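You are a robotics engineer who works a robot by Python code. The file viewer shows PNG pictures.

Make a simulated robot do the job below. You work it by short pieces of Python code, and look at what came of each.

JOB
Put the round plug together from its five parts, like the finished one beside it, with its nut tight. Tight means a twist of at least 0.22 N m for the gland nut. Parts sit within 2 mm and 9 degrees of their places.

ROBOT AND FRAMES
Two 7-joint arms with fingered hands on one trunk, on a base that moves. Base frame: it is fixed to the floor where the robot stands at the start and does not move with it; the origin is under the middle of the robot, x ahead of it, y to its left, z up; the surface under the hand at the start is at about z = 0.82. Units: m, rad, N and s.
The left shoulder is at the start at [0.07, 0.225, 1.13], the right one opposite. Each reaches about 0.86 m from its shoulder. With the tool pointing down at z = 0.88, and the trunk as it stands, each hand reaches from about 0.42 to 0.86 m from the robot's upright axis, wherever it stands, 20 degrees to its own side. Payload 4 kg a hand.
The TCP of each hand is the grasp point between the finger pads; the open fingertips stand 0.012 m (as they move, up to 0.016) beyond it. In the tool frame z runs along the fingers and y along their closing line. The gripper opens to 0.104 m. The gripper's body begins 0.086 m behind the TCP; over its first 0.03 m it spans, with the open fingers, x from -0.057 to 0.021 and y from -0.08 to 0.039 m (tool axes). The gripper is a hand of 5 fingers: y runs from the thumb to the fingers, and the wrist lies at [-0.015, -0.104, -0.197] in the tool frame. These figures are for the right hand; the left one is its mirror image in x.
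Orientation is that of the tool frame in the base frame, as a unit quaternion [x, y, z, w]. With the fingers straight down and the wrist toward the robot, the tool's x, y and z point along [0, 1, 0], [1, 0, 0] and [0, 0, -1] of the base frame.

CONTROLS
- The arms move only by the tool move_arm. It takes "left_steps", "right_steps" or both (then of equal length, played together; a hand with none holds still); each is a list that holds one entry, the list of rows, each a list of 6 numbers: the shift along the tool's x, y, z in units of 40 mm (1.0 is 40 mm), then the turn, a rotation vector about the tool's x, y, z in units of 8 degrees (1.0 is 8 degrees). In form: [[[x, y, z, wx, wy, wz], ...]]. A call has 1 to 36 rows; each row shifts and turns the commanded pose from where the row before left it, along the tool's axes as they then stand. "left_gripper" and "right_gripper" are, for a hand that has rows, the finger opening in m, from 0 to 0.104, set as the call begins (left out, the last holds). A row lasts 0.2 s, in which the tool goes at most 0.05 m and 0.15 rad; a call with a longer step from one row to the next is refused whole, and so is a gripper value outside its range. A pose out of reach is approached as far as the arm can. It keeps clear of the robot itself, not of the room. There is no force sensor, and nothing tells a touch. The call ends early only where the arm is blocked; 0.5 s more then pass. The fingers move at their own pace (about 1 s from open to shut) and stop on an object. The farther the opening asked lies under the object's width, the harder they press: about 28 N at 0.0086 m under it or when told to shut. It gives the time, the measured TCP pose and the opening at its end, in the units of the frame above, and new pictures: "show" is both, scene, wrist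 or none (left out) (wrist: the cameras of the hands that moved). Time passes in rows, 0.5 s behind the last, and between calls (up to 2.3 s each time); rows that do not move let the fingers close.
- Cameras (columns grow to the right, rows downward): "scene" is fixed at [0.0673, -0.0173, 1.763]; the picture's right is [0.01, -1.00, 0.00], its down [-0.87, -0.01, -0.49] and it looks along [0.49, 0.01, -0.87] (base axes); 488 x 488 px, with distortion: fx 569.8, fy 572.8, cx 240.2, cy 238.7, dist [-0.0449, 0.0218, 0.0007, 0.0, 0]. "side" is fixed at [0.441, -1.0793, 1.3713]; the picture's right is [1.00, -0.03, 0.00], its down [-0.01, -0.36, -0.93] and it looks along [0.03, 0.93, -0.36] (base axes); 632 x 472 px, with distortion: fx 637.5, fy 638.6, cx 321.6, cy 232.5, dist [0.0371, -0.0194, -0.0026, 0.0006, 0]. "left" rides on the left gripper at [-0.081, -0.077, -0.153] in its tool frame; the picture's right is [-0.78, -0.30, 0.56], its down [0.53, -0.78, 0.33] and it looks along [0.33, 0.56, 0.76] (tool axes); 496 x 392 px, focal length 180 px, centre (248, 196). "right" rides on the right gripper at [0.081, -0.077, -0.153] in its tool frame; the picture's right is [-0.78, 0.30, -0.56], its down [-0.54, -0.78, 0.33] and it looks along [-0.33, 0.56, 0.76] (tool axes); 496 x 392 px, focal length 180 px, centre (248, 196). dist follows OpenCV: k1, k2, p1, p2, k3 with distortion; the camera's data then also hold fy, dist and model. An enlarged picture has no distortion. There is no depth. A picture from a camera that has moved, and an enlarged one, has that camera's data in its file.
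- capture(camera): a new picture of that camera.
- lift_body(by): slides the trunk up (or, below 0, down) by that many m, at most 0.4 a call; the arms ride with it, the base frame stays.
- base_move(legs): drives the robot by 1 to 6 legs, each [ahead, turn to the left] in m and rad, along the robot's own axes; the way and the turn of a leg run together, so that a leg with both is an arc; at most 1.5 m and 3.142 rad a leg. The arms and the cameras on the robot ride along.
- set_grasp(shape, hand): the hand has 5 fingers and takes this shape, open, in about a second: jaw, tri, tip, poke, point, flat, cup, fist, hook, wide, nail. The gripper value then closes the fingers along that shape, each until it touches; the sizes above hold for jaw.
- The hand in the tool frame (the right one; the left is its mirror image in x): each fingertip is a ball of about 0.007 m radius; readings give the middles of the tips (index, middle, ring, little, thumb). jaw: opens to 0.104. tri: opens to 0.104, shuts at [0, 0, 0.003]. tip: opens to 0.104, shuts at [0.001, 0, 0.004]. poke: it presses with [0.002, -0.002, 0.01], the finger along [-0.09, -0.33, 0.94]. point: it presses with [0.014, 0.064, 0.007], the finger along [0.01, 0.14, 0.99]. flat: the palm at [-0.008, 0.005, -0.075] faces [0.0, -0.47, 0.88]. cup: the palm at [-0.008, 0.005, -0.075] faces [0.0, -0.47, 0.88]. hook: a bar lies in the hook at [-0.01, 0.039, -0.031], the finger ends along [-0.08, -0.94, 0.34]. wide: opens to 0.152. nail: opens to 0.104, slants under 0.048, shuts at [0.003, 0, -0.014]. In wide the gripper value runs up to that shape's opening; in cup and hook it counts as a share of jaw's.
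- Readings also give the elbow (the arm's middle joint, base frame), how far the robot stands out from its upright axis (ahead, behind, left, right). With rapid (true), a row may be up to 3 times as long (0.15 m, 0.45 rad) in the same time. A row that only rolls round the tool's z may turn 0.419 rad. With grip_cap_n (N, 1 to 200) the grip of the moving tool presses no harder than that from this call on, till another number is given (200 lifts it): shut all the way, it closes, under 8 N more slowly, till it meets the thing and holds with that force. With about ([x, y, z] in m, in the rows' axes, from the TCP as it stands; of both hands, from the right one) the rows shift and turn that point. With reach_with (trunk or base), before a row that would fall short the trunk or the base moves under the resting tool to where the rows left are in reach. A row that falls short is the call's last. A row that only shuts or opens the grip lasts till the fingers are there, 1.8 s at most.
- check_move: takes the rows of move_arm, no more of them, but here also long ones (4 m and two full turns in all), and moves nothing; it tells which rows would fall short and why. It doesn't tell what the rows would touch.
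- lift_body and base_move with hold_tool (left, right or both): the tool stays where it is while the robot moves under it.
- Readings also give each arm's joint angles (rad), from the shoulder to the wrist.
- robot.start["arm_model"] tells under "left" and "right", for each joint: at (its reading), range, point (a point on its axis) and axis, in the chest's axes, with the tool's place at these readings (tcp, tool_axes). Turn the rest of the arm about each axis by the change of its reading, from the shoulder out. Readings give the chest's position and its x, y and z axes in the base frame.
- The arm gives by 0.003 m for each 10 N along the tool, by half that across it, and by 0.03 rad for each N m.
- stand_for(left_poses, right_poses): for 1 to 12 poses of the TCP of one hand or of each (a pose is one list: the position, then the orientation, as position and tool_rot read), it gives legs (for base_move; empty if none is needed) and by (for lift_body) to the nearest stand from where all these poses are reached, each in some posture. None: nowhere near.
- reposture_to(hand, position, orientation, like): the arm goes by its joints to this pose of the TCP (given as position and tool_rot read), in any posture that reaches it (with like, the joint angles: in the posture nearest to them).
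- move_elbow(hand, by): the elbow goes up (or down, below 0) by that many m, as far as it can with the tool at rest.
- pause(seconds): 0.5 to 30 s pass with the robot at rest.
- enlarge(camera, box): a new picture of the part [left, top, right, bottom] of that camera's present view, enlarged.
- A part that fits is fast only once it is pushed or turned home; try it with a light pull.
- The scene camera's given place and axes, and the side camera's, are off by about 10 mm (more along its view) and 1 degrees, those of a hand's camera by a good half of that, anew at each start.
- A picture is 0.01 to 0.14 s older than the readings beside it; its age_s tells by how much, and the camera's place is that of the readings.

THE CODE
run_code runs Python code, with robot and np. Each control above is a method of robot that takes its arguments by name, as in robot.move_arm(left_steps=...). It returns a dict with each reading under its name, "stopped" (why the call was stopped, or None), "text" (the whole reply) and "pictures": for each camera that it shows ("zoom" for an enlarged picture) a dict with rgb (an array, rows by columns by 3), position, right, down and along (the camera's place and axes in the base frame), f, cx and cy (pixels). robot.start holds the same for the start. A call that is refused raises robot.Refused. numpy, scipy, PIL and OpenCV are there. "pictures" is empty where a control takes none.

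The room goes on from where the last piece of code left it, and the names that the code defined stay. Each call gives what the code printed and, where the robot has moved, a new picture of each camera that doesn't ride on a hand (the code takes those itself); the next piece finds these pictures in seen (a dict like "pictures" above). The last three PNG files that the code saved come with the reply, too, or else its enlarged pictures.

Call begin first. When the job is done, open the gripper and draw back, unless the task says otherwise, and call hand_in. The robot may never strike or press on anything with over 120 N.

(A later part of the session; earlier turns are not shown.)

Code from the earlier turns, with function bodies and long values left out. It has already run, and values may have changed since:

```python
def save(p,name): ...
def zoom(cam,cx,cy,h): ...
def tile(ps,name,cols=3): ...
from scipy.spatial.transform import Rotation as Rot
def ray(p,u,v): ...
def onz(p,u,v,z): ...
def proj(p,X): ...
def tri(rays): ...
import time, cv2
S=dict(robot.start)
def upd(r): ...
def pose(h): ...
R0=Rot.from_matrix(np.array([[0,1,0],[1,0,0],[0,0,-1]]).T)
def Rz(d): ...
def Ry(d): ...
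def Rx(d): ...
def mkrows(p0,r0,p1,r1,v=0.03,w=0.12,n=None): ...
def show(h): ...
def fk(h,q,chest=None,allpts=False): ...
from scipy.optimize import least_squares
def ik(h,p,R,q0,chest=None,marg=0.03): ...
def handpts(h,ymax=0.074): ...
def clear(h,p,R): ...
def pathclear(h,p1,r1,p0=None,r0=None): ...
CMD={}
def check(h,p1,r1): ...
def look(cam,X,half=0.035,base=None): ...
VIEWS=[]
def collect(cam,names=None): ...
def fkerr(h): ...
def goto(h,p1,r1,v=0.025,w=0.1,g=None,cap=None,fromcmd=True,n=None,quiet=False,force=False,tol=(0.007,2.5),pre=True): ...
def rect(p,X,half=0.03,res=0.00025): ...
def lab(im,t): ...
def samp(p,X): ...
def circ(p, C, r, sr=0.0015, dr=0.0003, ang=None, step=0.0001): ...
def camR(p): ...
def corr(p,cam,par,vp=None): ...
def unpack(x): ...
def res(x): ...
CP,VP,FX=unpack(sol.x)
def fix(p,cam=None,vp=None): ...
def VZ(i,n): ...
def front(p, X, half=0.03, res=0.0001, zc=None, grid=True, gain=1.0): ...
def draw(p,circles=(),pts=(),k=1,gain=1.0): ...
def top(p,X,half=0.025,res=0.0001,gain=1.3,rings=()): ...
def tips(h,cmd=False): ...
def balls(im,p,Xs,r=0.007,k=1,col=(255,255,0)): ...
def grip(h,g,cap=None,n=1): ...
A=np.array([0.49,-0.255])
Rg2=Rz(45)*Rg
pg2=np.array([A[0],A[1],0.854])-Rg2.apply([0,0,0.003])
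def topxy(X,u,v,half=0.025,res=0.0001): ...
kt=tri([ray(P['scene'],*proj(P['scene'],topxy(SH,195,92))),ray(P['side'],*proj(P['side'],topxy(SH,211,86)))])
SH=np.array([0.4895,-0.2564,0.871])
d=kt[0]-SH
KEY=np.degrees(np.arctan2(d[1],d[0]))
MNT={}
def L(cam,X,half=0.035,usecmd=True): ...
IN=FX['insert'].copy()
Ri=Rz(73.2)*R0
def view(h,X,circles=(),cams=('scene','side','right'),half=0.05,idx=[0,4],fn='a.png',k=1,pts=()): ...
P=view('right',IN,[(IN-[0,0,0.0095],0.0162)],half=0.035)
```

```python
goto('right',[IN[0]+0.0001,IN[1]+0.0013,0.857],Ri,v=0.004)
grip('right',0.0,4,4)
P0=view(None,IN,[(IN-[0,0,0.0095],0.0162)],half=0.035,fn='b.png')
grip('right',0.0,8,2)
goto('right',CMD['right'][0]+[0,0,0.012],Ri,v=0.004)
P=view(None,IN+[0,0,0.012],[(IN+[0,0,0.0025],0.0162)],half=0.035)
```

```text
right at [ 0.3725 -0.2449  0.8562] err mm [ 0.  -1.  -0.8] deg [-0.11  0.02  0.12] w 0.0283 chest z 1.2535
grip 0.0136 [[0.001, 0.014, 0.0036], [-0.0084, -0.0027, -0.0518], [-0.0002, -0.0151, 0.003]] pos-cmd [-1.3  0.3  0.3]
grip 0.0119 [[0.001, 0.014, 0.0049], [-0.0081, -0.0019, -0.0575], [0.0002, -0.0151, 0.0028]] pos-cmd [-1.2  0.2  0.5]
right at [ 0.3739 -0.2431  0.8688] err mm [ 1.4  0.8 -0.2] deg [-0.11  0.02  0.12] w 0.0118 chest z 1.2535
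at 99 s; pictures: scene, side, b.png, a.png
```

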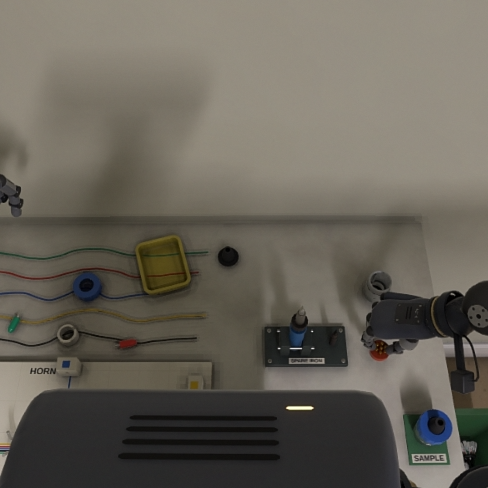

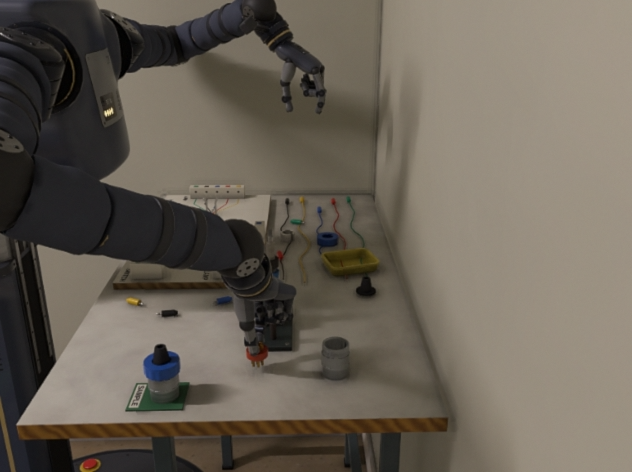

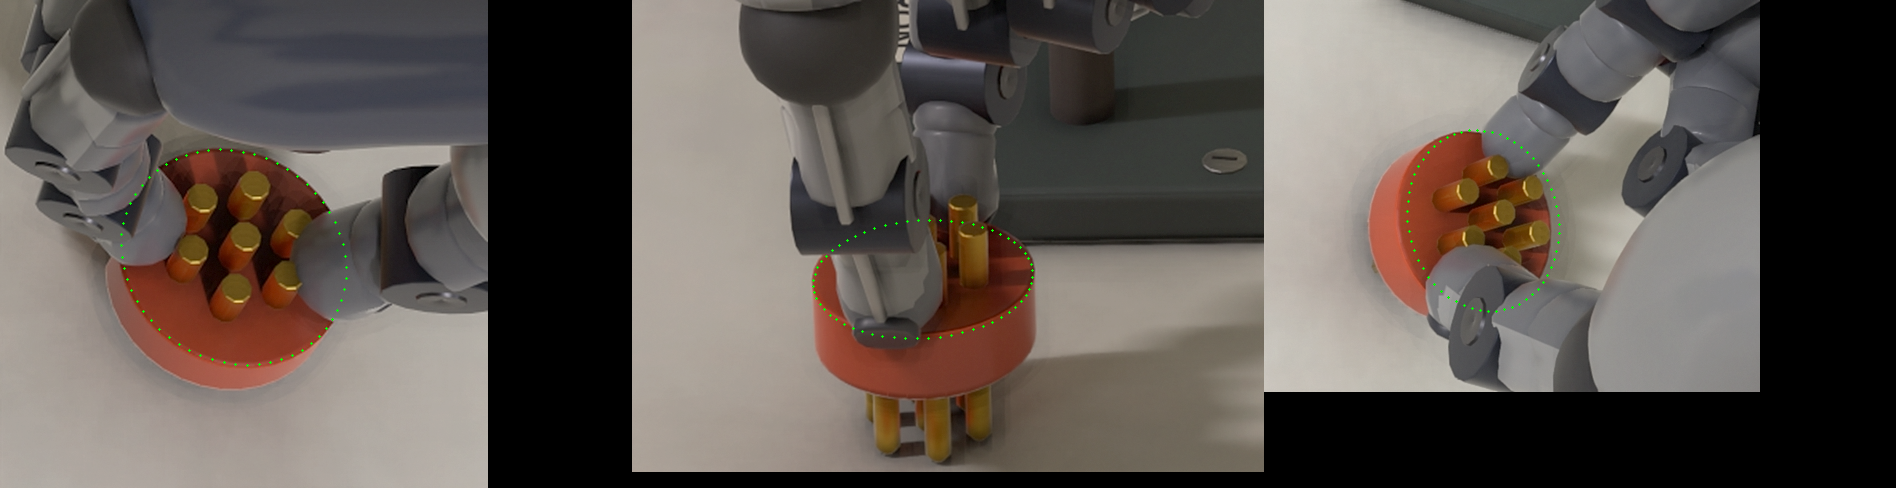

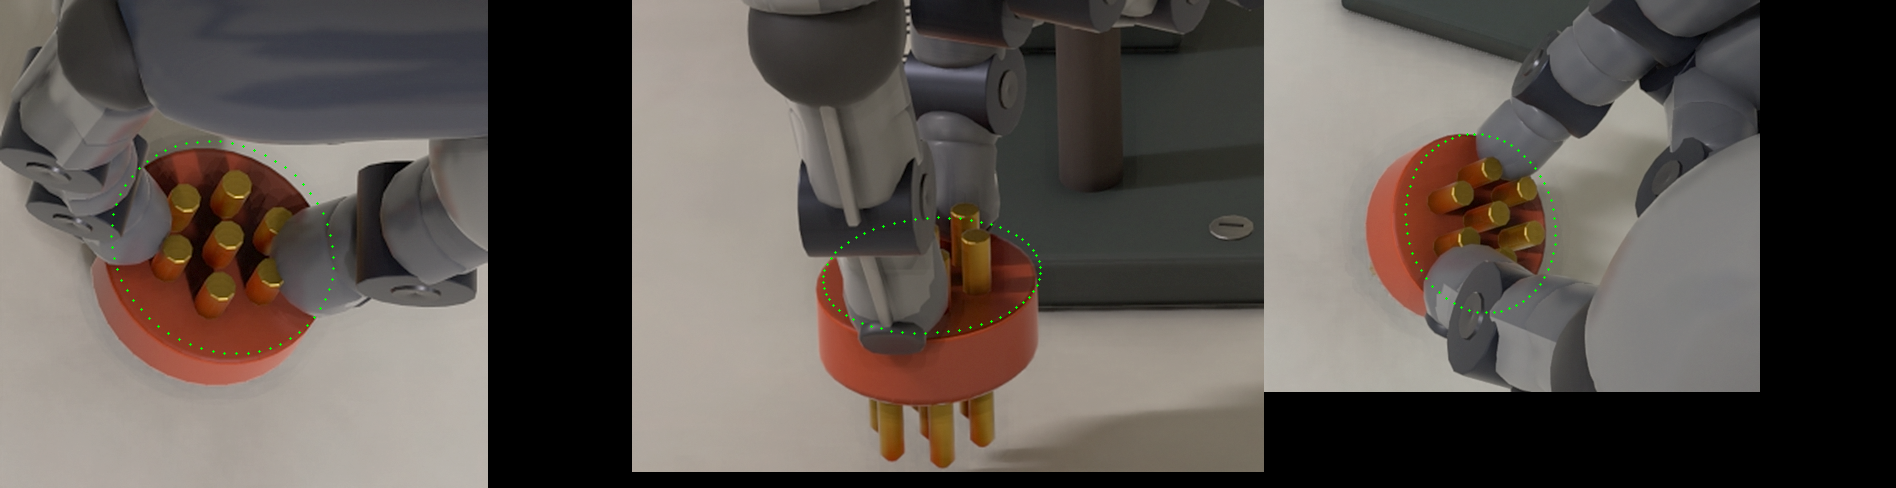

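```python
goto('right',[0.3725,-0.244,0.925],Ri,v=0.012)
Rp=Rz(22)*R0
goto('right',[SH[0],SH[1]+0.001,0.925],Rp,v=0.015,w=0.08)
goto('right',[SH[0],SH[1]+0.001,0.912],Rp,v=0.006)
C=np.array([SH[0],SH[1],0.912-0.0125])
P=view(None,C-[0,0,0.012],[(C,0.0162),(C-[0,0,0.0105],0.0162),(SH,0.0182,(255,255,0))],half=0.035)
```

```text
right at [ 0.3729 -0.2454  0.9233] err mm [ 0.4 -1.4 -1.7] deg [-0.11  0.02  0.12] w 0.0118 chest z 1.2535
right at [ 0.4895 -0.2569  0.925 ] err mm [ 0.  -1.5  0. ] deg [-0.16 -0.03 -0.24] w 0.0118 chest z 1.253
right at [ 0.4903 -0.2562  0.9124] err mm [ 0.8 -0.8  0.4] deg [-0.16 -0.03 -0.24] w 0.0118 chest z 1.253
at 104 s; pictures: scene, side, a.png
```

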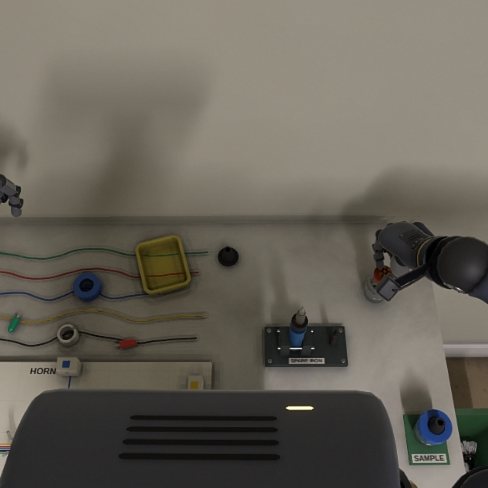

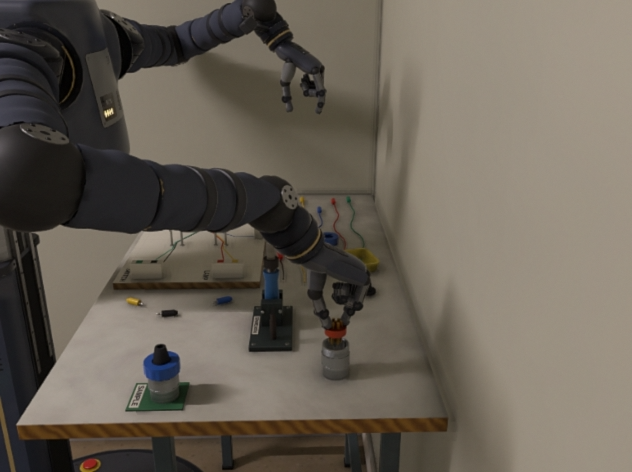

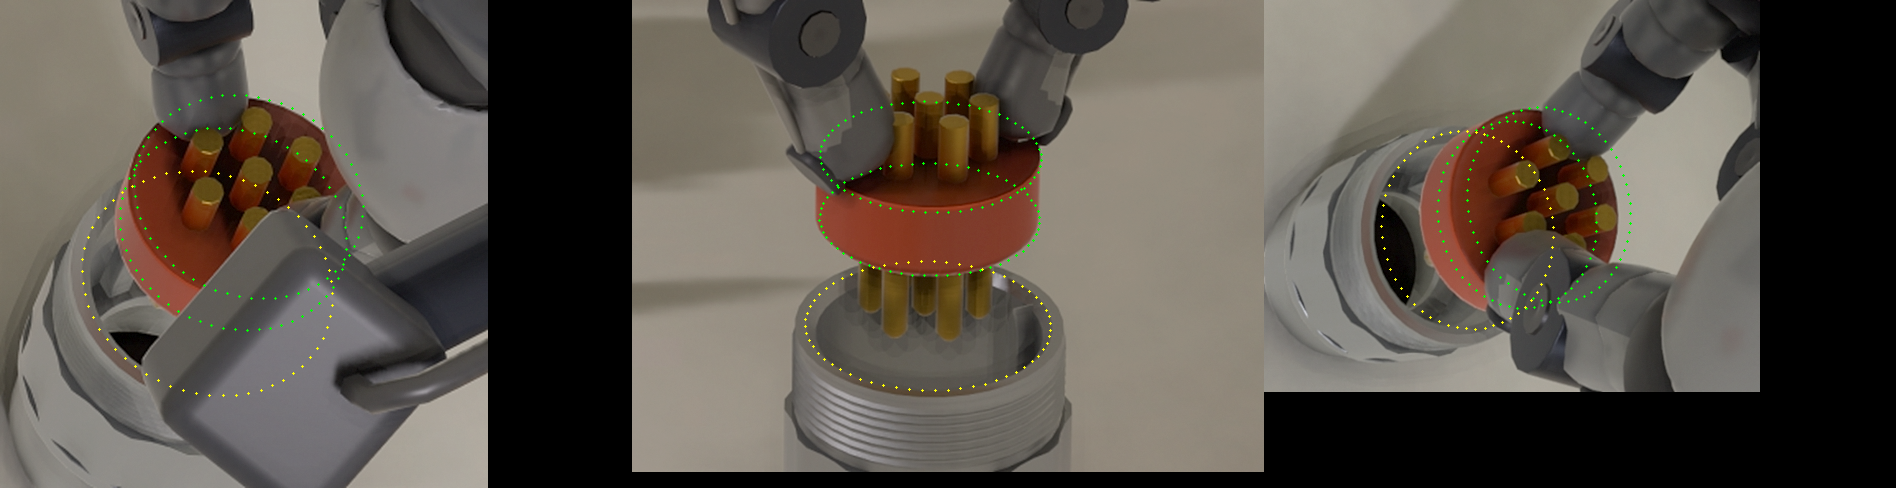

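```python
def pin(k): return np.zeros(3) if k is None else 0.0081*np.array([np.cos(np.radians(k)),np.sin(np.radians(k)),0])
ob=[('scene',None,254,170),('scene',-30,256,120),('scene',30,207,143),('scene',90,206,192),('scene',-90,303,151),
    ('side',None,297,97),('side',-30,352,98),('side',30,327,76),('side',90,273,74),('side',-90,321,119),
    ('right',None,302,194),('right',90,262,174),('right',-30,333,167),('right',-90,342,216)]
ob2=[]
for c,k,u,v in ob:
    X=onz(P[c],u+.5,v+.5,0.909);X2,r,s=circ(P[c],X,0.0021,0.0003,0.0);ob2.append((c,k,proj(P[c],X2)));print(c,k,X2,round(r*1000,2),(X2-X)*1000)
def f(x):
    R=Rot.from_euler('zyx',x[3:6],degrees=True);o=[]
    for c,k,uv in ob2:
        X=x[:3]+R.apply(pin(k))+(x[6:9] if c=='right' else 0);o.append(proj(P[c],X)-uv)
    return np.r_[np.concatenate(o),x[6:9]*1000]
s=least_squares(f,[SH[0],SH[1],0.909,22,0,0,0,0,0],x_scale=[.001]*3+[1]*3+[.001]*3);print(s.x,np.abs(s.fun).max())
Rin=Rot.from_euler('zyx',s.x[3:6],degrees=True);Cb=s.x[:3]+Rin.apply([0,0,-0.02]);print('disc bottom',Cb,(Cb-SH)*1000)
def circ3(C,R,r): 
    a=np.radians(np.arange(0,360,8));return C+R.apply(r*np.stack([np.cos(a),np.sin(a),0*a],-1))
def dots(im,p,X,k=1,col=(0,255,0)):
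    for u,v in proj(p,X)*k-0.5: cv2.circle(im,(int(round(u)),int(round(v))),1,col,-1)
    return im
ims=[]
for c in P:
    im=draw(P[c],gain=1.3);dots(im,P[c],circ3(Cb,Rin,0.0162));dots(im,P[c],circ3(s.x[:3]+Rin.apply([0,0,-0.0095]),Rin,0.0162));dots(im,P[c],np.array([s.x[:3]+Rin.apply(pin(k)+[0,0,z]) for k in [None,30,90,150,210,270,330] for z in (0,-0.0355)]),col=(255,0,255));ims.append(im)
tile(ims,'a.png')
```

```text
scene None [ 0.4889 -0.2556  0.909 ] 2.16 [ 0.023  -0.4484  0.    ]
scene -30 [ 0.4968 -0.2565  0.909 ] 2.14 [-0.0062 -0.1091  0.    ]
scene 30 [ 0.4935 -0.2491  0.909 ] 2.16 [ 0.3357 -0.1512  0.    ]
scene 90 [ 0.4857 -0.2482  0.909 ] 2.2 [ 0.2135 -0.2826  0.    ]
scene -90 [ 0.4921 -0.2629  0.909 ] 2.16 [ 0.2291 -0.4826  0.    ]
side None [ 0.4892 -0.2559  0.909 ] 2.14 [-0.0272 -0.1413  0.    ]
side -30 [ 0.4971 -0.2569  0.909 ] 2.16 [-0.1212 -0.6202  0.    ]
side 30 [ 0.4939 -0.2499  0.909 ] 2.07 [-0.0767 -0.2722  0.    ]
side 90 [ 0.486  -0.2489  0.909 ] 2.13 [-0.0327 -0.1362  0.    ]
side -90 [ 0.4924 -0.263   0.909 ] 2.18 [ 0.0357 -0.72    0.    ]
right None [ 0.4866 -0.2547  0.909 ] 2.18 [-0.0891 -0.2732  0.    ]
right 90 [ 0.4834 -0.2473  0.909 ] 2.22 [ 0.0902 -0.0309  0.    ]
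right -30 [ 0.4945 -0.2556  0.909 ] 2.12 [-0.1042 -0.2467  0.    ]
right -90 [ 0.49   -0.2621  0.909 ] 2.28 [-0.0379 -0.1924  0.    ]
[ 0.4891 -0.2556  0.9088 23.2449  0.6576 -1.5166 -0.0015  0.0005 -0.0012] 1.539580214711729
disc bottom [ 0.4889 -0.2562  0.8888] [-0.644   0.2351 17.791 ]
at 104 s; pictures: a.png
```

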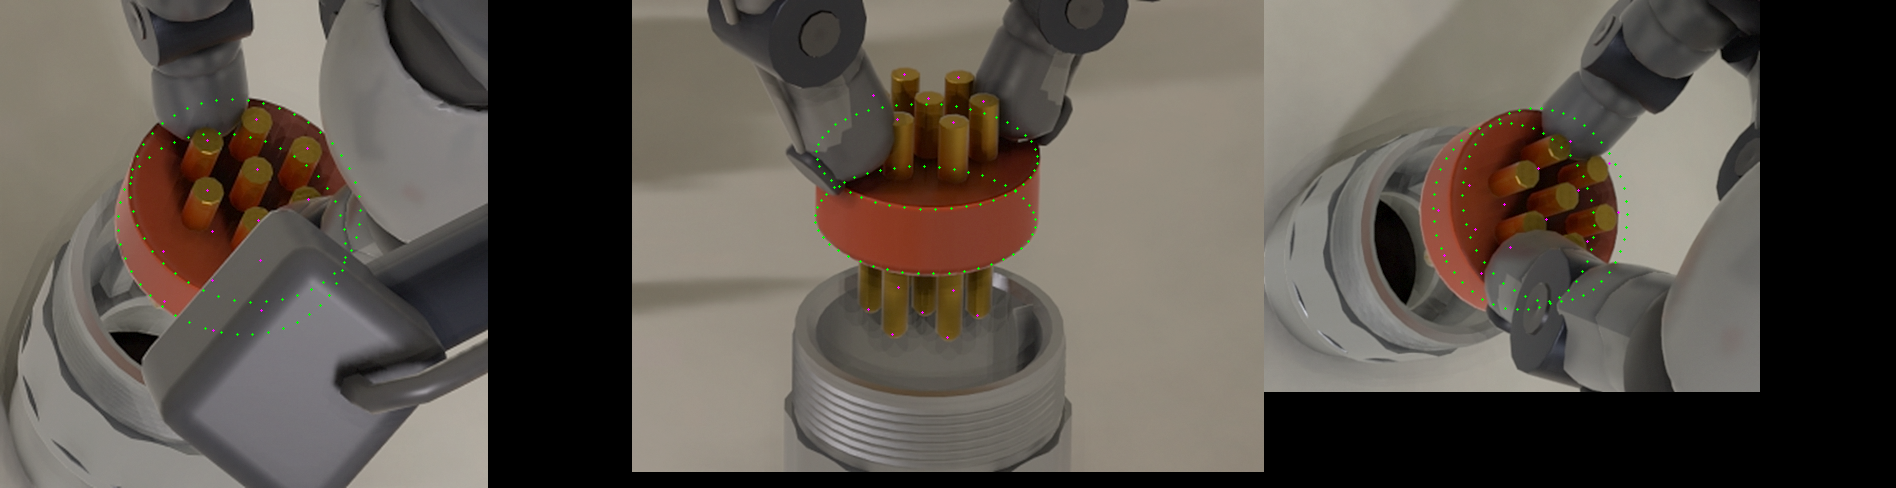

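```python
def about(h,Pt,dR,dp):
    p,R=CMD[h];return Pt+dR.apply(p-Pt)+np.array(dp),dR*R
p1,R1=about('right',Cb,Rx(1.0)*Ry(-0.5)*Rz(-1.0),[0.0006,-0.0002,-0.0168])
goto('right',p1,R1,v=0.003)
C=np.array([SH[0],SH[1],0.872])
P=view(None,C,[(C,0.0162),(C+[0,0,0.0105],0.0162),(SH,0.0198,(255,255,0))],half=0.035)
```

```text
right at [ 0.4904 -0.2575  0.8955] err mm [ 0.5 -1.5  0.3] deg [-0.12 -0.24 -0.06] w 0.0118 chest z 1.253
at 106 s; pictures: scene, side, a.png
```

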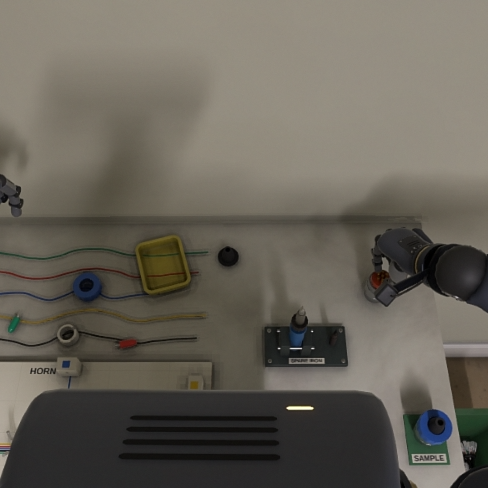

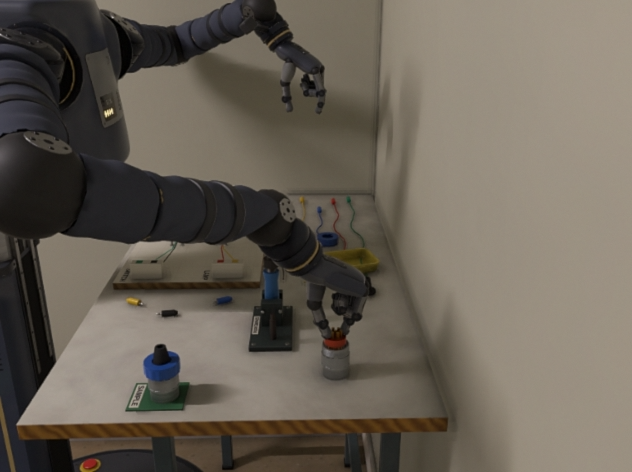

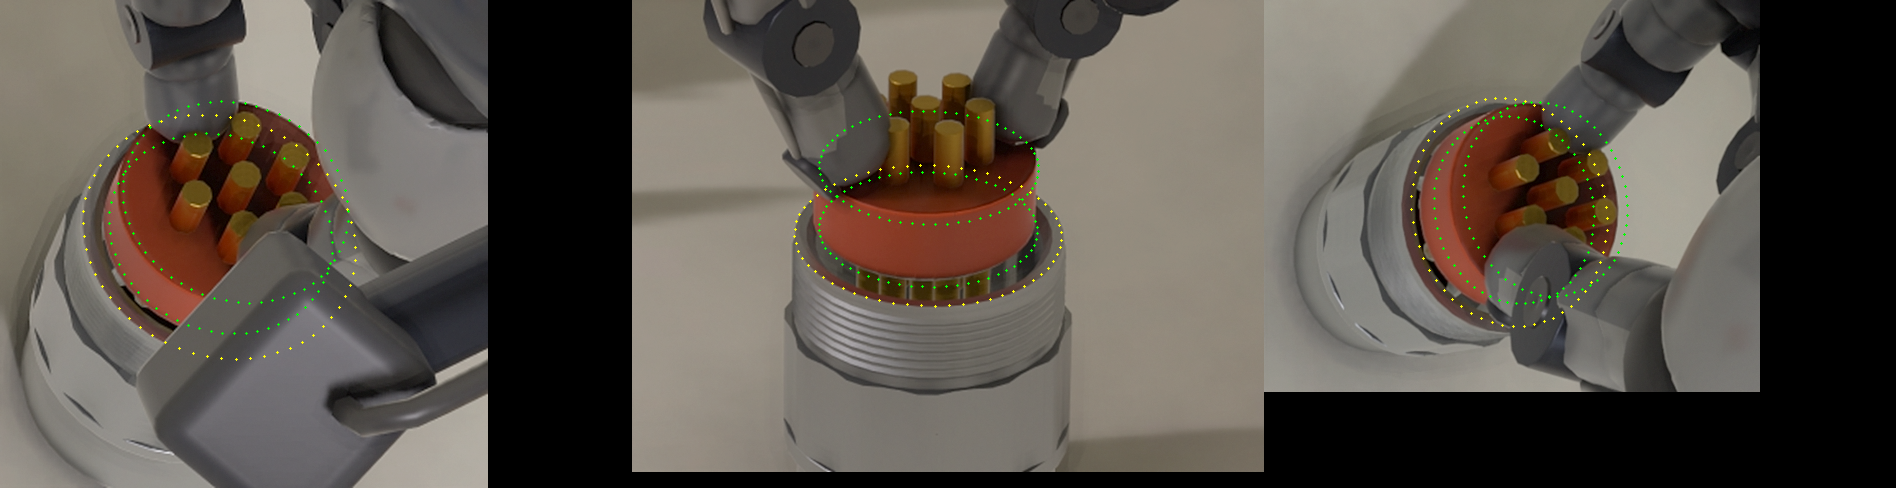

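```python
def tri2(P,obs,z,r,sr=0.0006):
    rs=[]
    for c,(u,v) in obs.items():
        X=onz(P[c],u+.5,v+.5,z);X2,_,_=circ(P[c],X,r,sr,0.0);rs.append(ray(P[c],*proj(P[c],X2)))
    return tri(rs)
X,e=tri2(P,{'scene':(243,175),'side':(294,103)},0.893,0.0021);print(X,e,(X-SH)*1000)
d=np.r_[(SH-X)[:2]*0.9,0]
goto('right',CMD['right'][0]+d+[0,0,-0.0005],R1,v=0.002)
goto('right',CMD['right'][0]+[0,0,-0.006],R1,v=0.001)
C=np.array([SH[0],SH[1],X[2]-0.0065-0.0095])
P=view(None,SH,[(C,0.0162),(SH,0.0198,(255,255,0))],half=0.035)
```

```text
[ 0.4888 -0.2556  0.893 ] [np.float64(6.0397660758540695e-05), np.float64(6.0397660758642115e-05)] [-0.6727  0.8354 21.9921]
right at [ 0.4906 -0.2577  0.8953] err mm [ 0.1 -0.9  0.6] deg [-0.21 -0.18 -0.06] w 0.0118 chest z 1.253
right at [ 0.4921 -0.2566  0.8889] err mm [1.6 0.2 0.2] deg [-0.21 -0.18 -0.06] w 0.0118 chest z 1.253
at 108 s; pictures: scene, side, a.png
```

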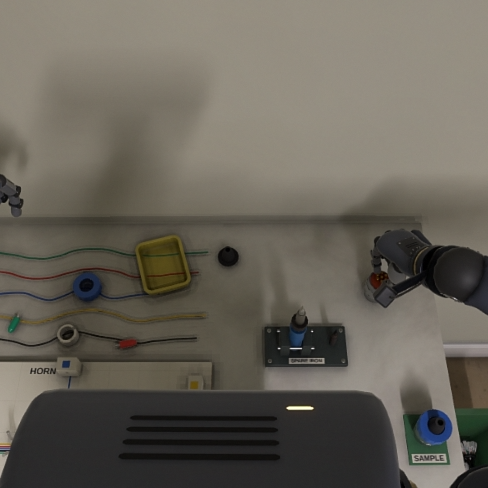

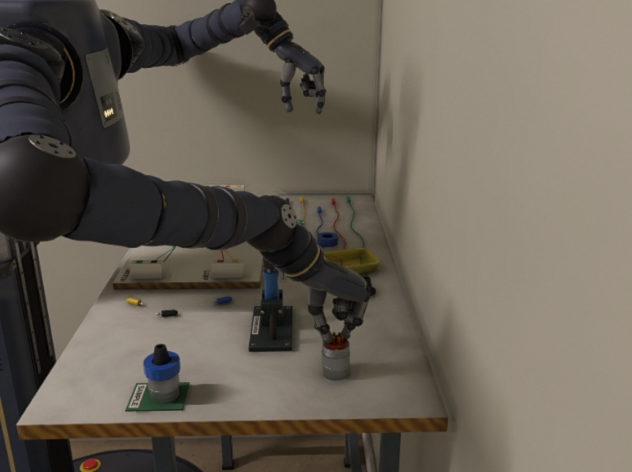

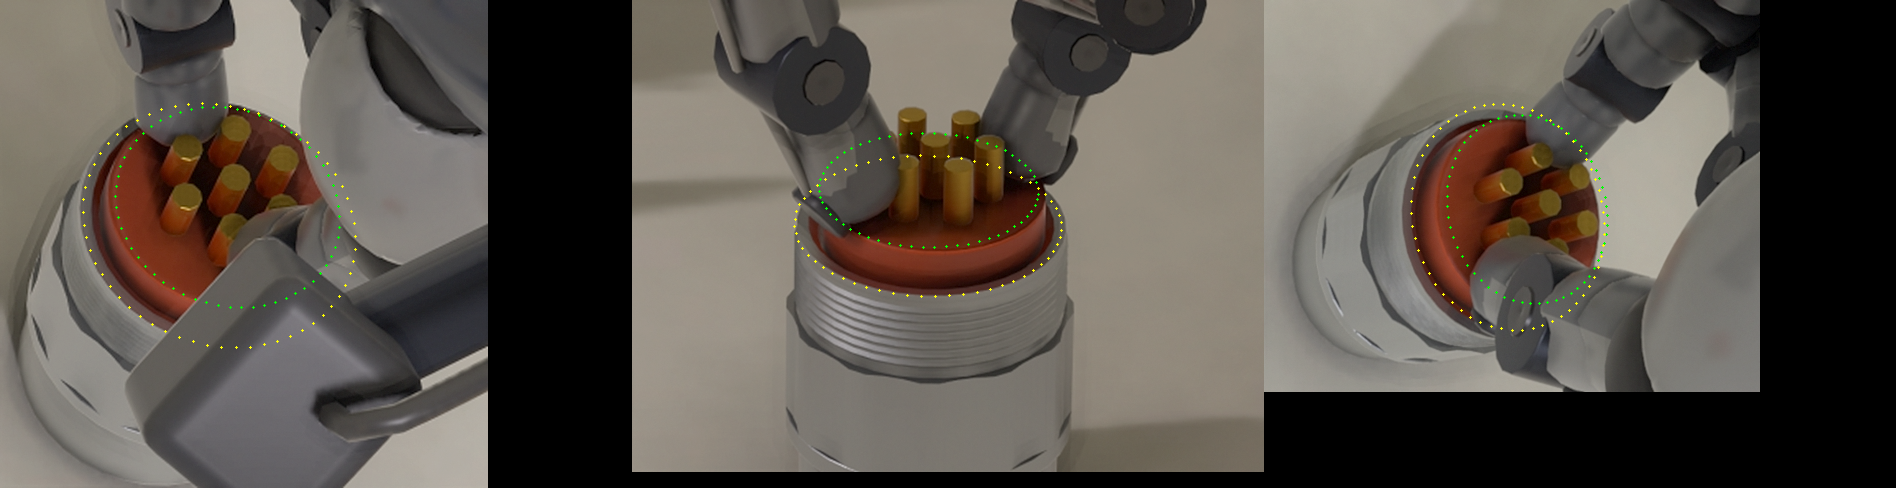

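```python
goto('right',CMD['right'][0]+[-0.0003,0,-0.004],R1,v=0.001)
P=view(None,SH,[(SH,0.0198,(255,255,0))],half=0.035,fn='b.png')
grip('right',0.03,None,4)
P=view(None,SH,[(SH,0.0198,(255,255,0))],half=0.035,fn='c.png')
goto('right',CMD['right'][0]+[0,0,0.03],R1,v=0.008)
goto('right',[0.50,-0.30,0.95],Rz(70)*R0)
P=view(None,SH,[(SH,0.0198,(255,255,0))],half=0.035)
```

```text
right at [ 0.491  -0.2561  0.8846] err mm [ 0.8  0.7 -0.1] deg [-0.21 -0.18 -0.06] w 0.0118 chest z 1.2531
grip 0.0296 [[0.0002, 0.0216, 0.0033], [-0.0093, -0.0041, -0.0472], [-0.0005, -0.0229, 0.0033]] pos-cmd [0.8 0.5 0.1]
right at [ 0.4909 -0.2566  0.9144] err mm [ 0.7  0.2 -0.3] deg [-0.21 -0.18 -0.06] w 0.0296 chest z 1.253
right at [ 0.5027 -0.2974  0.9488] err mm [ 2.7  2.6 -1.2] deg [ 0.3  -0.29  0.08] w 0.0296 chest z 1.2564
at 114 s; pictures: scene, side, b.png, c.png, a.png
```

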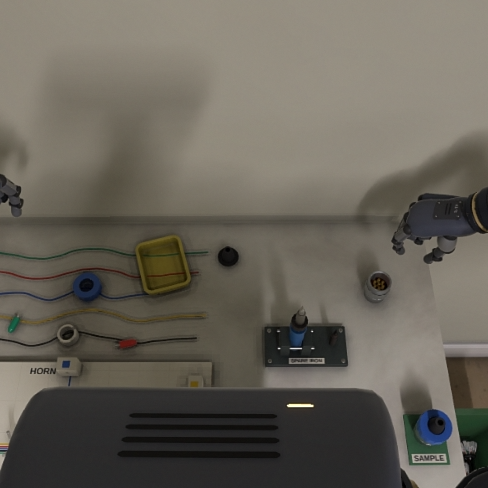

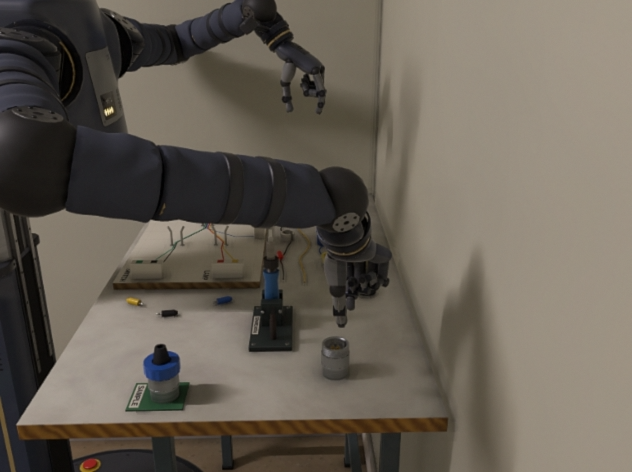

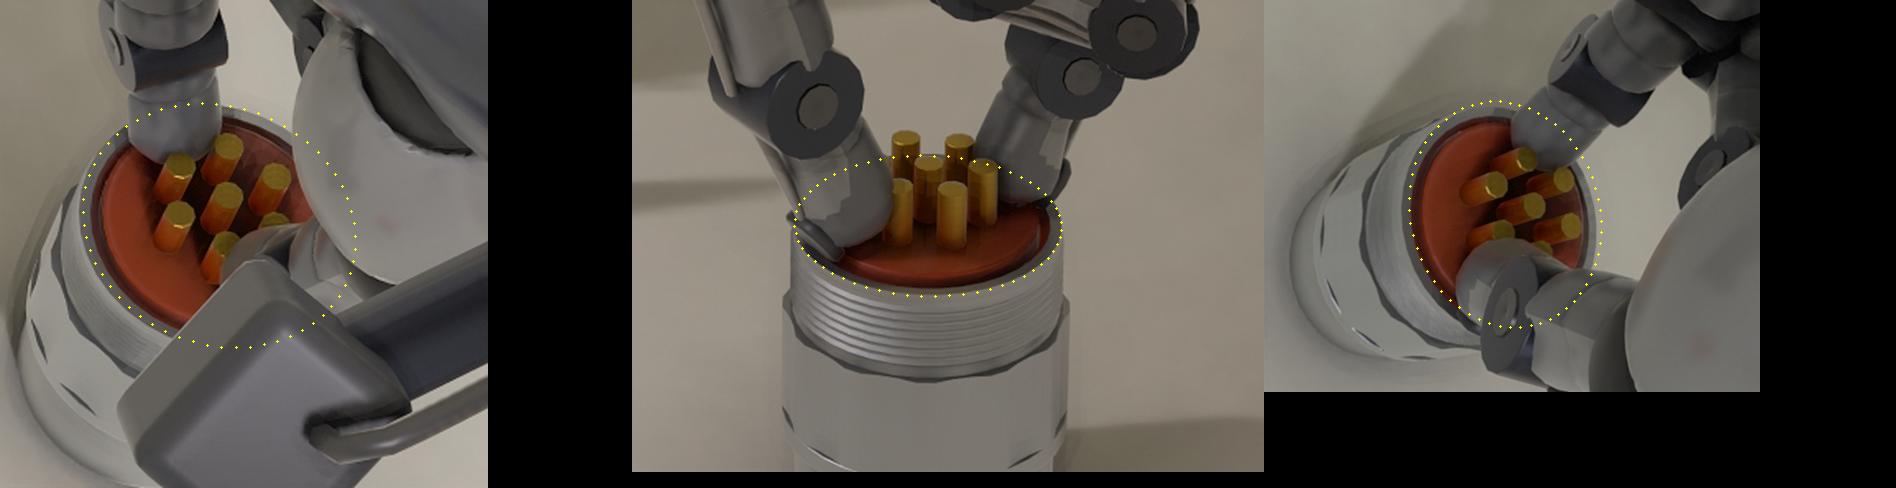

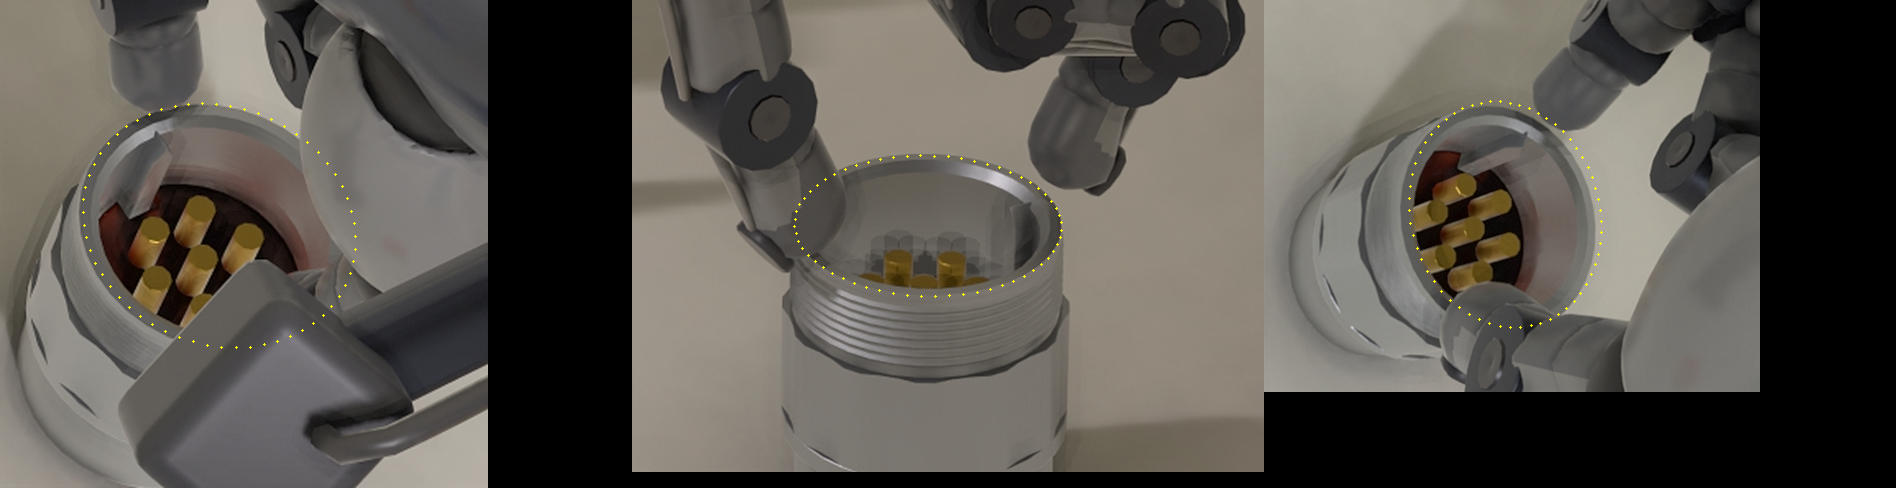

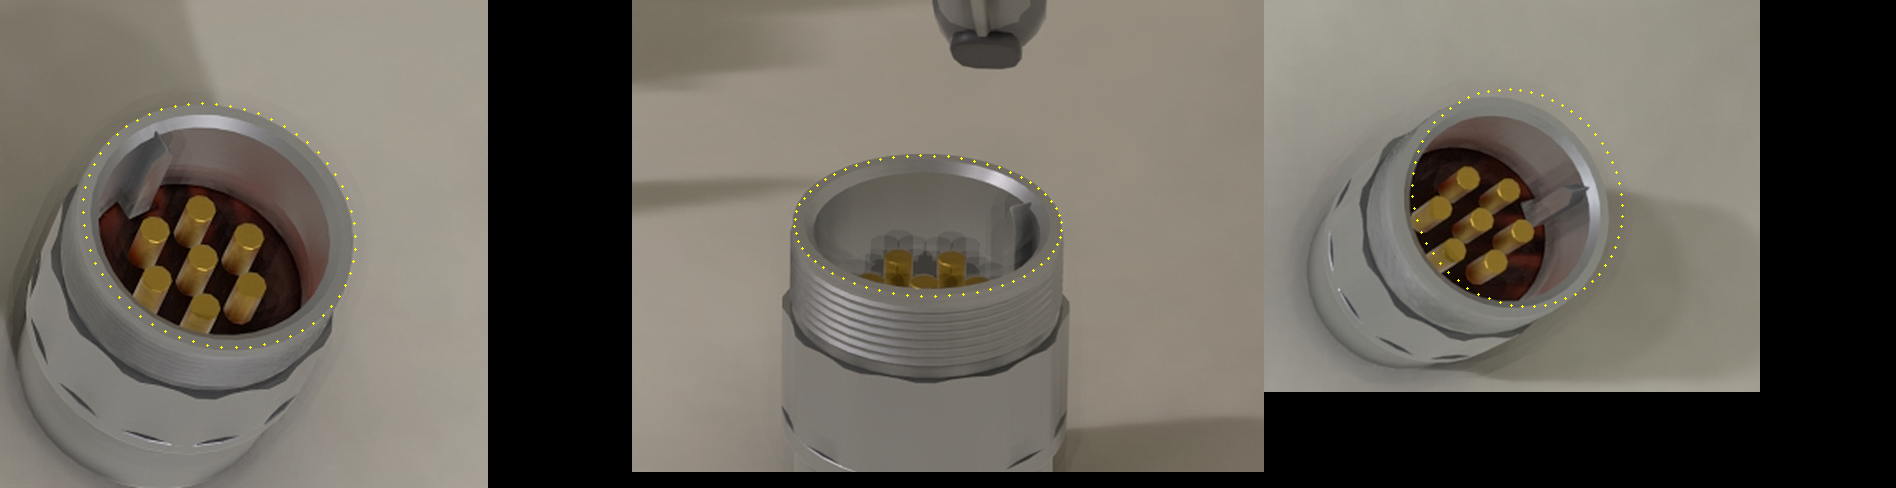

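```python
for o in [{'scene':(153,232),'side':(319,258)},{'scene':(155,277),'side':(266,256)}]:
    print(tri2(P,o,0.86,0.0021))
def fitshell(P,SH,cams=('scene','side')):
    rs=[]
    for c in cams:
        X,r,s=circ(P[c],SH-[0,0,0.0013],0.0168,0.0015,0.0);rs.append(ray(P[c],*proj(P[c],X)))
    return tri(rs)
X,e=fitshell(P,SH);print('shell',X,e);SH=np.r_[X[:2],0.871]
a=np.radians(np.arange(-30,90,4));U=np.stack([np.cos(a),np.sin(a),0*a],-1)
ps=[VZ(i,'shell') for i in (0,5,6,8,4)]
out=[]
for z in np.arange(0.832,0.848,0.00025):
    for r in np.arange(0.011,0.0175,0.0002):
        c=np.r_[FX['shell'][:2],z]
        out.append((sum(np.sqrt(np.linalg.norm(samp(p,c+U*(r+.0002))-samp(p,c+U*(r-.0002)),axis=-1)).mean() for p in ps),z,r))
print(np.array(sorted(out)[::-1][:10]))
b=sorted(out)[-1]
tile([draw(p,[(np.r_[FX['shell'][:2],0.8405],0.0168),(np.r_[FX['shell'][:2],b[1]],b[2],(255,0,0))],k=2,gain=1.3)[150:700,200:800] for p in ps[1:4]],'a.png')
```

```text
(array([ 0.4935, -0.2495,  0.8608]), [np.float64(2.009149642254687e-05), np.float64(2.0091496422346855e-05)])
(array([ 0.4855, -0.2488,  0.8608]), [np.float64(1.9845449121685982e-05), np.float64(1.9845449121749364e-05)])
shell [ 0.4893 -0.2558  0.8697] [np.float64(6.892831452299507e-05), np.float64(6.892831452309279e-05)]
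[[24.1524  0.842   0.0118]
 [23.7041  0.841   0.0124]
 [23.6274  0.8425  0.0116]
 [23.5794  0.8422  0.0116]
 [23.5568  0.8417  0.012 ]
 [23.4996  0.8415  0.012 ]
 [23.4131  0.8427  0.0114]
 [23.3185  0.8405  0.0126]
 [23.2933  0.8412  0.0122]
 [23.1197  0.8407  0.0126]]
at 114 s; pictures: a.png
```

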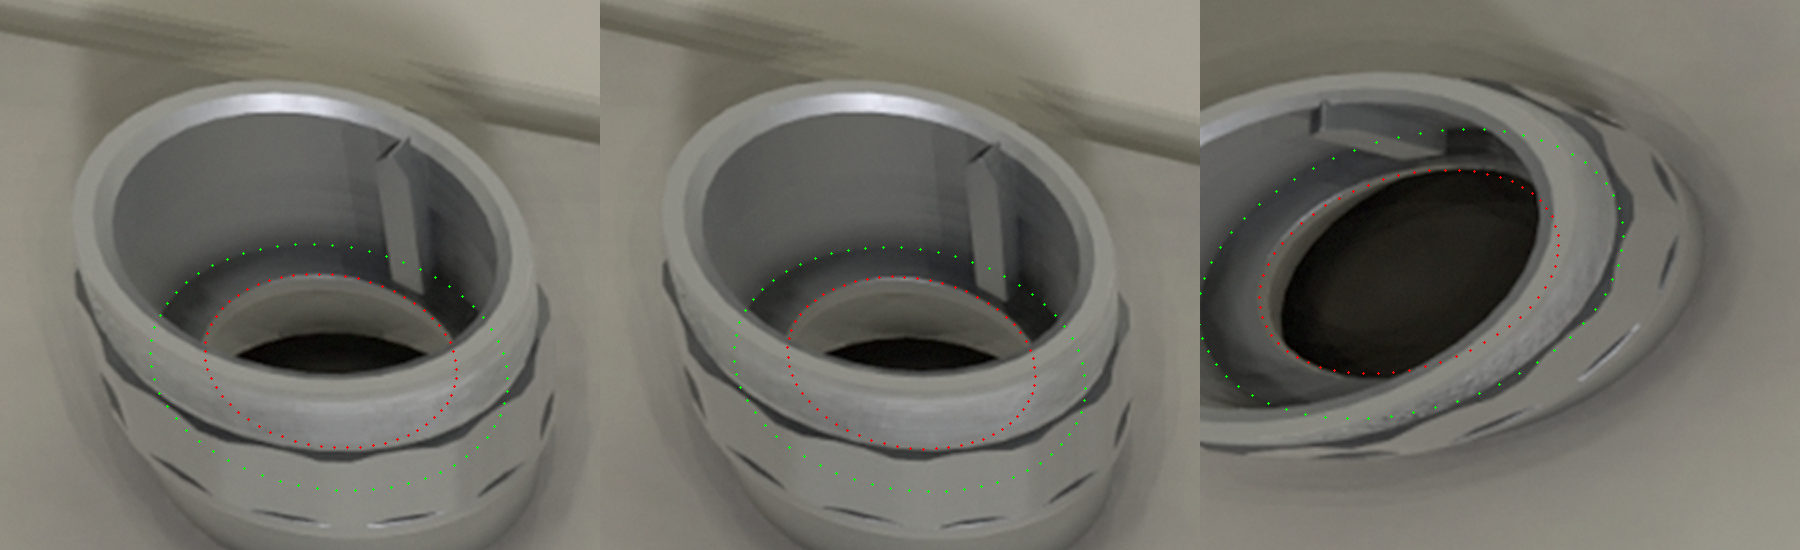

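```python
goto('left',[0.42,0.55,1.10],Rz(0)*R0)
show('left')
q=np.array(S['right_joint angles'])
for nm,p,yaws in [('ring',[0.4095,0.2859,0.837],[0,20,42]),('nut',[0.5007,0.2642,0.836],[20,45,70]),('boot',[0.5627,0.0094,0.84],[-30,0,30,60])]:
    for y in yaws:
        qq,e1,e2=ik('right',np.array(p),Rz(y)*R0,q);J=fk('right',qq,None,True)[2]
        print(nm,y,qq.round(2),round(e1,3),round(e2,3),'elbow',J[3],'wrist',J[5],np.round(clear('right',np.array(p),Rz(y)*R0),3))
def rowsvia(h,way,v=0.04,w=0.14):
    p0,r0=CMD[h];rows=[]
    for p,R in way:
        rows+=mkrows(p0,r0,np.array(p),R,v,w);p0,r0=np.array(p),R
    return rows
print(robot.check_move(right_steps=[rowsvia('right',[([0.51,-0.25,1.06],Rz(42)*R0),([0.50,0.05,1.06],Rz(42)*R0),([0.4095,0.2859,0.92],Rz(42)*R0),([0.4095,0.2859,0.837],Rz(42)*R0)])])['text'])
```

```text
left at [0.4199 0.5523 1.0998] err mm [-0.1  2.3 -0.2] deg [-0.16  0.   -0.32] w 0.0492 chest z 1.2564
left [0.4199 0.5523 1.0998] rot vs R0 [-0.1621 -0.0005 -0.3242] w 0.0492 q [0.803, 1.922, -0.909, 1.822, 1.819, -0.796, -0.047] t 116.9
ring 0 [ 0.49 -0.37 -1.32  1.22  2.83  1.32 -1.76] 0.011 0.24 elbow [ 0.2155 -0.0879  0.9939] wrist [0.2851 0.2142 1.0133] [0.155 0.308 0.006]
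ring 20 [ 0.44 -0.37 -1.23  1.24  2.83  1.2  -2.14] 0.006 0.158 elbow [ 0.2023 -0.0884  0.9867] wrist [0.2955 0.2066 1.0153] [0.139 0.281 0.006]
ring 42 [ 0.9  -0.32 -1.59  1.17  0.41 -1.08  0.93] 0.0 0.0 elbow [ 0.3098 -0.1024  1.066 ] wrist [0.3419 0.205  1.0342] [0.135 0.246 0.006]
nut 20 [ 1.49 -0.37 -2.54  1.03  2.83  0.12 -0.06] 0.011 0.541 elbow [ 0.3703 -0.0953  1.2145] wrist [0.4646 0.1044 0.996 ] [0.048 0.253 0.005]
nut 45 [ 1.05 -0.31 -1.62  0.92  0.7  -0.83  0.7 ] 0.0 0.0 elbow [ 0.3367 -0.1055  1.1037] wrist [0.4375 0.1798 1.0332] [0.044 0.222 0.005]
nut 70 [ 1.19 -0.32 -1.82  0.79  1.42 -0.59 -0.05] 0.0 0.0 elbow [ 0.3525 -0.1026  1.1382] wrist [0.479  0.161  1.0332] [0.057 0.215 0.005]
boot -30 [ 1.05  0.1  -1.55  1.33  0.45 -1.58  1.84] 0.0 0.0 elbow [ 0.3565 -0.2371  1.0931] wrist [0.4649 0.0487 1.0372] [-0.001  0.104  0.009]
boot 0 [ 0.93  0.25 -1.39  1.49  0.33 -1.31  1.3 ] 0.0 0.0 elbow [ 0.3315 -0.2877  1.0648] wrist [ 0.4583 -0.0055  1.0372] [0.001 0.059 0.009]
boot 30 [ 0.91  0.35 -1.32  1.5   0.56 -0.99  0.69] 0.0 0.0 elbow [ 0.3214 -0.3215  1.0652] wrist [ 0.4798 -0.0557  1.0372] [-0.018  0.044  0.009]
boot 60 [ 1.14  0.39 -1.6   1.36  1.23 -0.66 -0.03] 0.0 0.0 elbow [ 0.3534 -0.333   1.1256] wrist [ 0.5234 -0.0885  1.0372] [-0.012  0.067  0.009]
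right hand would fall short: row 23 (row 23: the arm would meet the robot's body; short by 0.026 m and 0.0 rad; the last pose is in reach with the trunk moved by -0.05 m; with reach_with the robot looks for a place from which the rows are in reach)
right fingertips at the last pose, as now bent (base frame): [[0.427, 0.301, 0.831], [0.413, 0.277, 0.882], [0.422, 0.263, 0.891], [0.428, 0.254, 0.897], [0.393, 0.271, 0.832]]
at 117 s; pictures: scene, side
```

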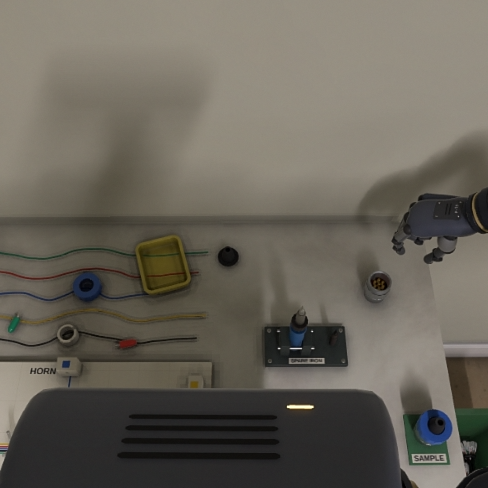

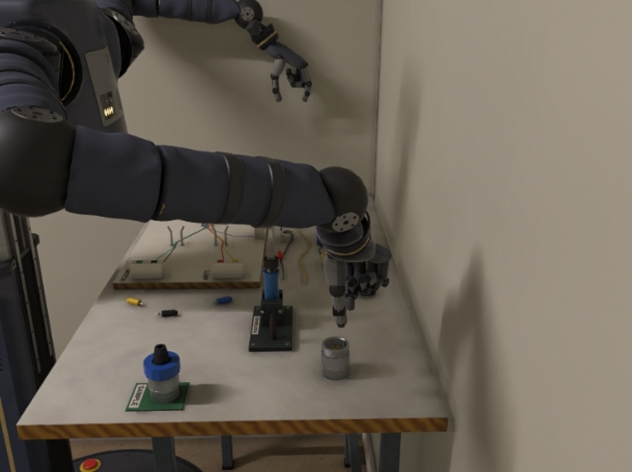

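```python
goto('right',[0.38,-0.44,1.08],Rz(30)*R0)
goto('left',[0.44,0.33,1.0],Rz(-70)*R0)
RG=FX['ring'].copy();Rr=Rz(-138)*R0
goto('left',[RG[0],RG[1],0.93],Rr,g=0.046);show('left')
print(robot.check_move(left_steps=[rowsvia('left',[([RG[0],RG[1],0.836],Rr),([0.45,0.25,0.95],Rr),([0.50,0.1,1.0],Rz(-90)*R0),([0.50,-0.2,1.0],Rz(-80)*R0),([SH[0],SH[1],0.93],Rz(-68)*R0),([SH[0],SH[1],0.875],Rz(-68)*R0)])])['text'])
q=np.array(S['left_joint angles'])
for p,y in [([0.5,0.1,1.0],-90),([0.5,-0.1,1.0],-85),([0.5,-0.2,1.0],-80),([SH[0],SH[1],0.93],-68),([SH[0],SH[1],0.875],-68)]:
    q,e1,e2=ik('left',np.array(p),Rz(y)*R0,q);J=fk('left',q,None,True)[2]
    print(y,q.round(2),round(e1,3),round(e2,3),'elbow',J[3],'wrist',J[5],np.round(clear('left',np.array(p),Rz(y)*R0),3))
```

```text
right at [ 0.3823 -0.441   1.0816] err mm [ 2.3 -1.   1.6] deg [-0.21 -0.14 -0.26] w 0.0296 chest z 1.2557
left at [0.4393 0.3304 0.9993] err mm [-0.7  0.4 -0.7] deg [-0.02  0.11  0.04] w 0.0492 chest z 1.2573
left at [0.4091 0.2862 0.9288] err mm [-0.4  0.3 -1.2] deg [-0.16  0.2  -0.26] w 0.0457 chest z 1.2569
left [0.4091 0.2862 0.9288] rot vs R0 [  -0.0109   -0.2559 -138.2622] w 0.0457 q [0.925, 1.016, -1.084, 1.656, 1.868, -1.695, -1.824] t 125.2
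every row is in reach
left fingertips at the last pose, as now bent (base frame): [[0.5, -0.283, 0.872], [0.495, -0.248, 0.923], [0.509, -0.239, 0.931], [0.519, -0.234, 0.937], [0.477, -0.226, 0.873]]
-90 [ 1.04  0.69 -1.02  1.72  1.61 -1.31 -0.71] 0.0 0.0 elbow [0.3047 0.4237 1.1327] wrist [0.515  0.2044 1.1973] [0.068 0.145 0.169]
-85 [ 1.13  0.21 -1.16  1.52  1.32 -1.22 -0.33] 0.0 0.0 elbow [0.3704 0.2756 1.1259] wrist [0.5058 0.0053 1.1973] [0.072 0.077 0.169]
-80 [ 1.18 -0.06 -1.22  1.29  1.19 -1.16 -0.18] 0.0 0.0 elbow [0.377  0.1859 1.1381] wrist [ 0.4966 -0.0946  1.1973] [0.068 0.073 0.169]
-68 [ 1.07 -0.21 -1.32  1.14  0.93 -1.02  0.08] 0.0 0.0 elbow [0.3533 0.1363 1.1099] wrist [ 0.464  -0.1534  1.1273] [0.067 0.08  0.099]
-68 [ 1.   -0.23 -1.36  1.03  0.9  -0.91  0.03] 0.0 0.0 elbow [0.3395 0.1307 1.089 ] wrist [ 0.464  -0.1534  1.0723] [0.067 0.05  0.044]
at 125 s; pictures: scene, side
```

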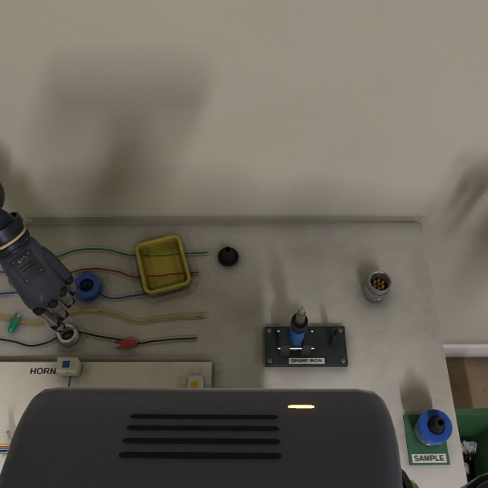

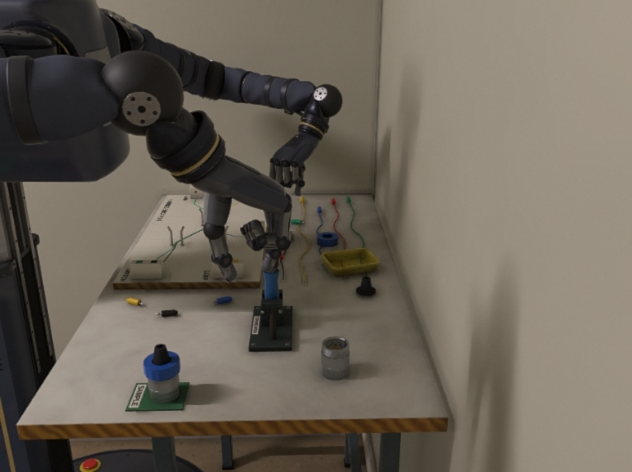

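```python
goto('left',[RG[0],RG[1],0.86],Rr,v=0.012)
goto('left',[RG[0],RG[1],0.8365],Rr,v=0.005)
P=view('left',RG,[(RG,0.0163)],cams=('scene','side','left'),half=0.045);print(S['left_fingertips'])
```

```text
left at [0.4106 0.2886 0.8604] err mm [1.1 2.7 0.4] deg [-0.05 -0.1  -0.01] w 0.0457 chest z 1.2546
left at [0.4102 0.2871 0.8378] err mm [0.7 1.2 1.3] deg [-0.05 -0.1  -0.01] w 0.0457 chest z 1.2547
[[-0.0007, 0.0296, 0.0044], [0.0091, -0.0047, -0.0468], [0.0249, -0.0071, -0.0551], [0.0355, -0.0078, -0.061], [-0.0008, -0.0313, 0.0028]]
at 129 s; pictures: scene, side, a.png
```

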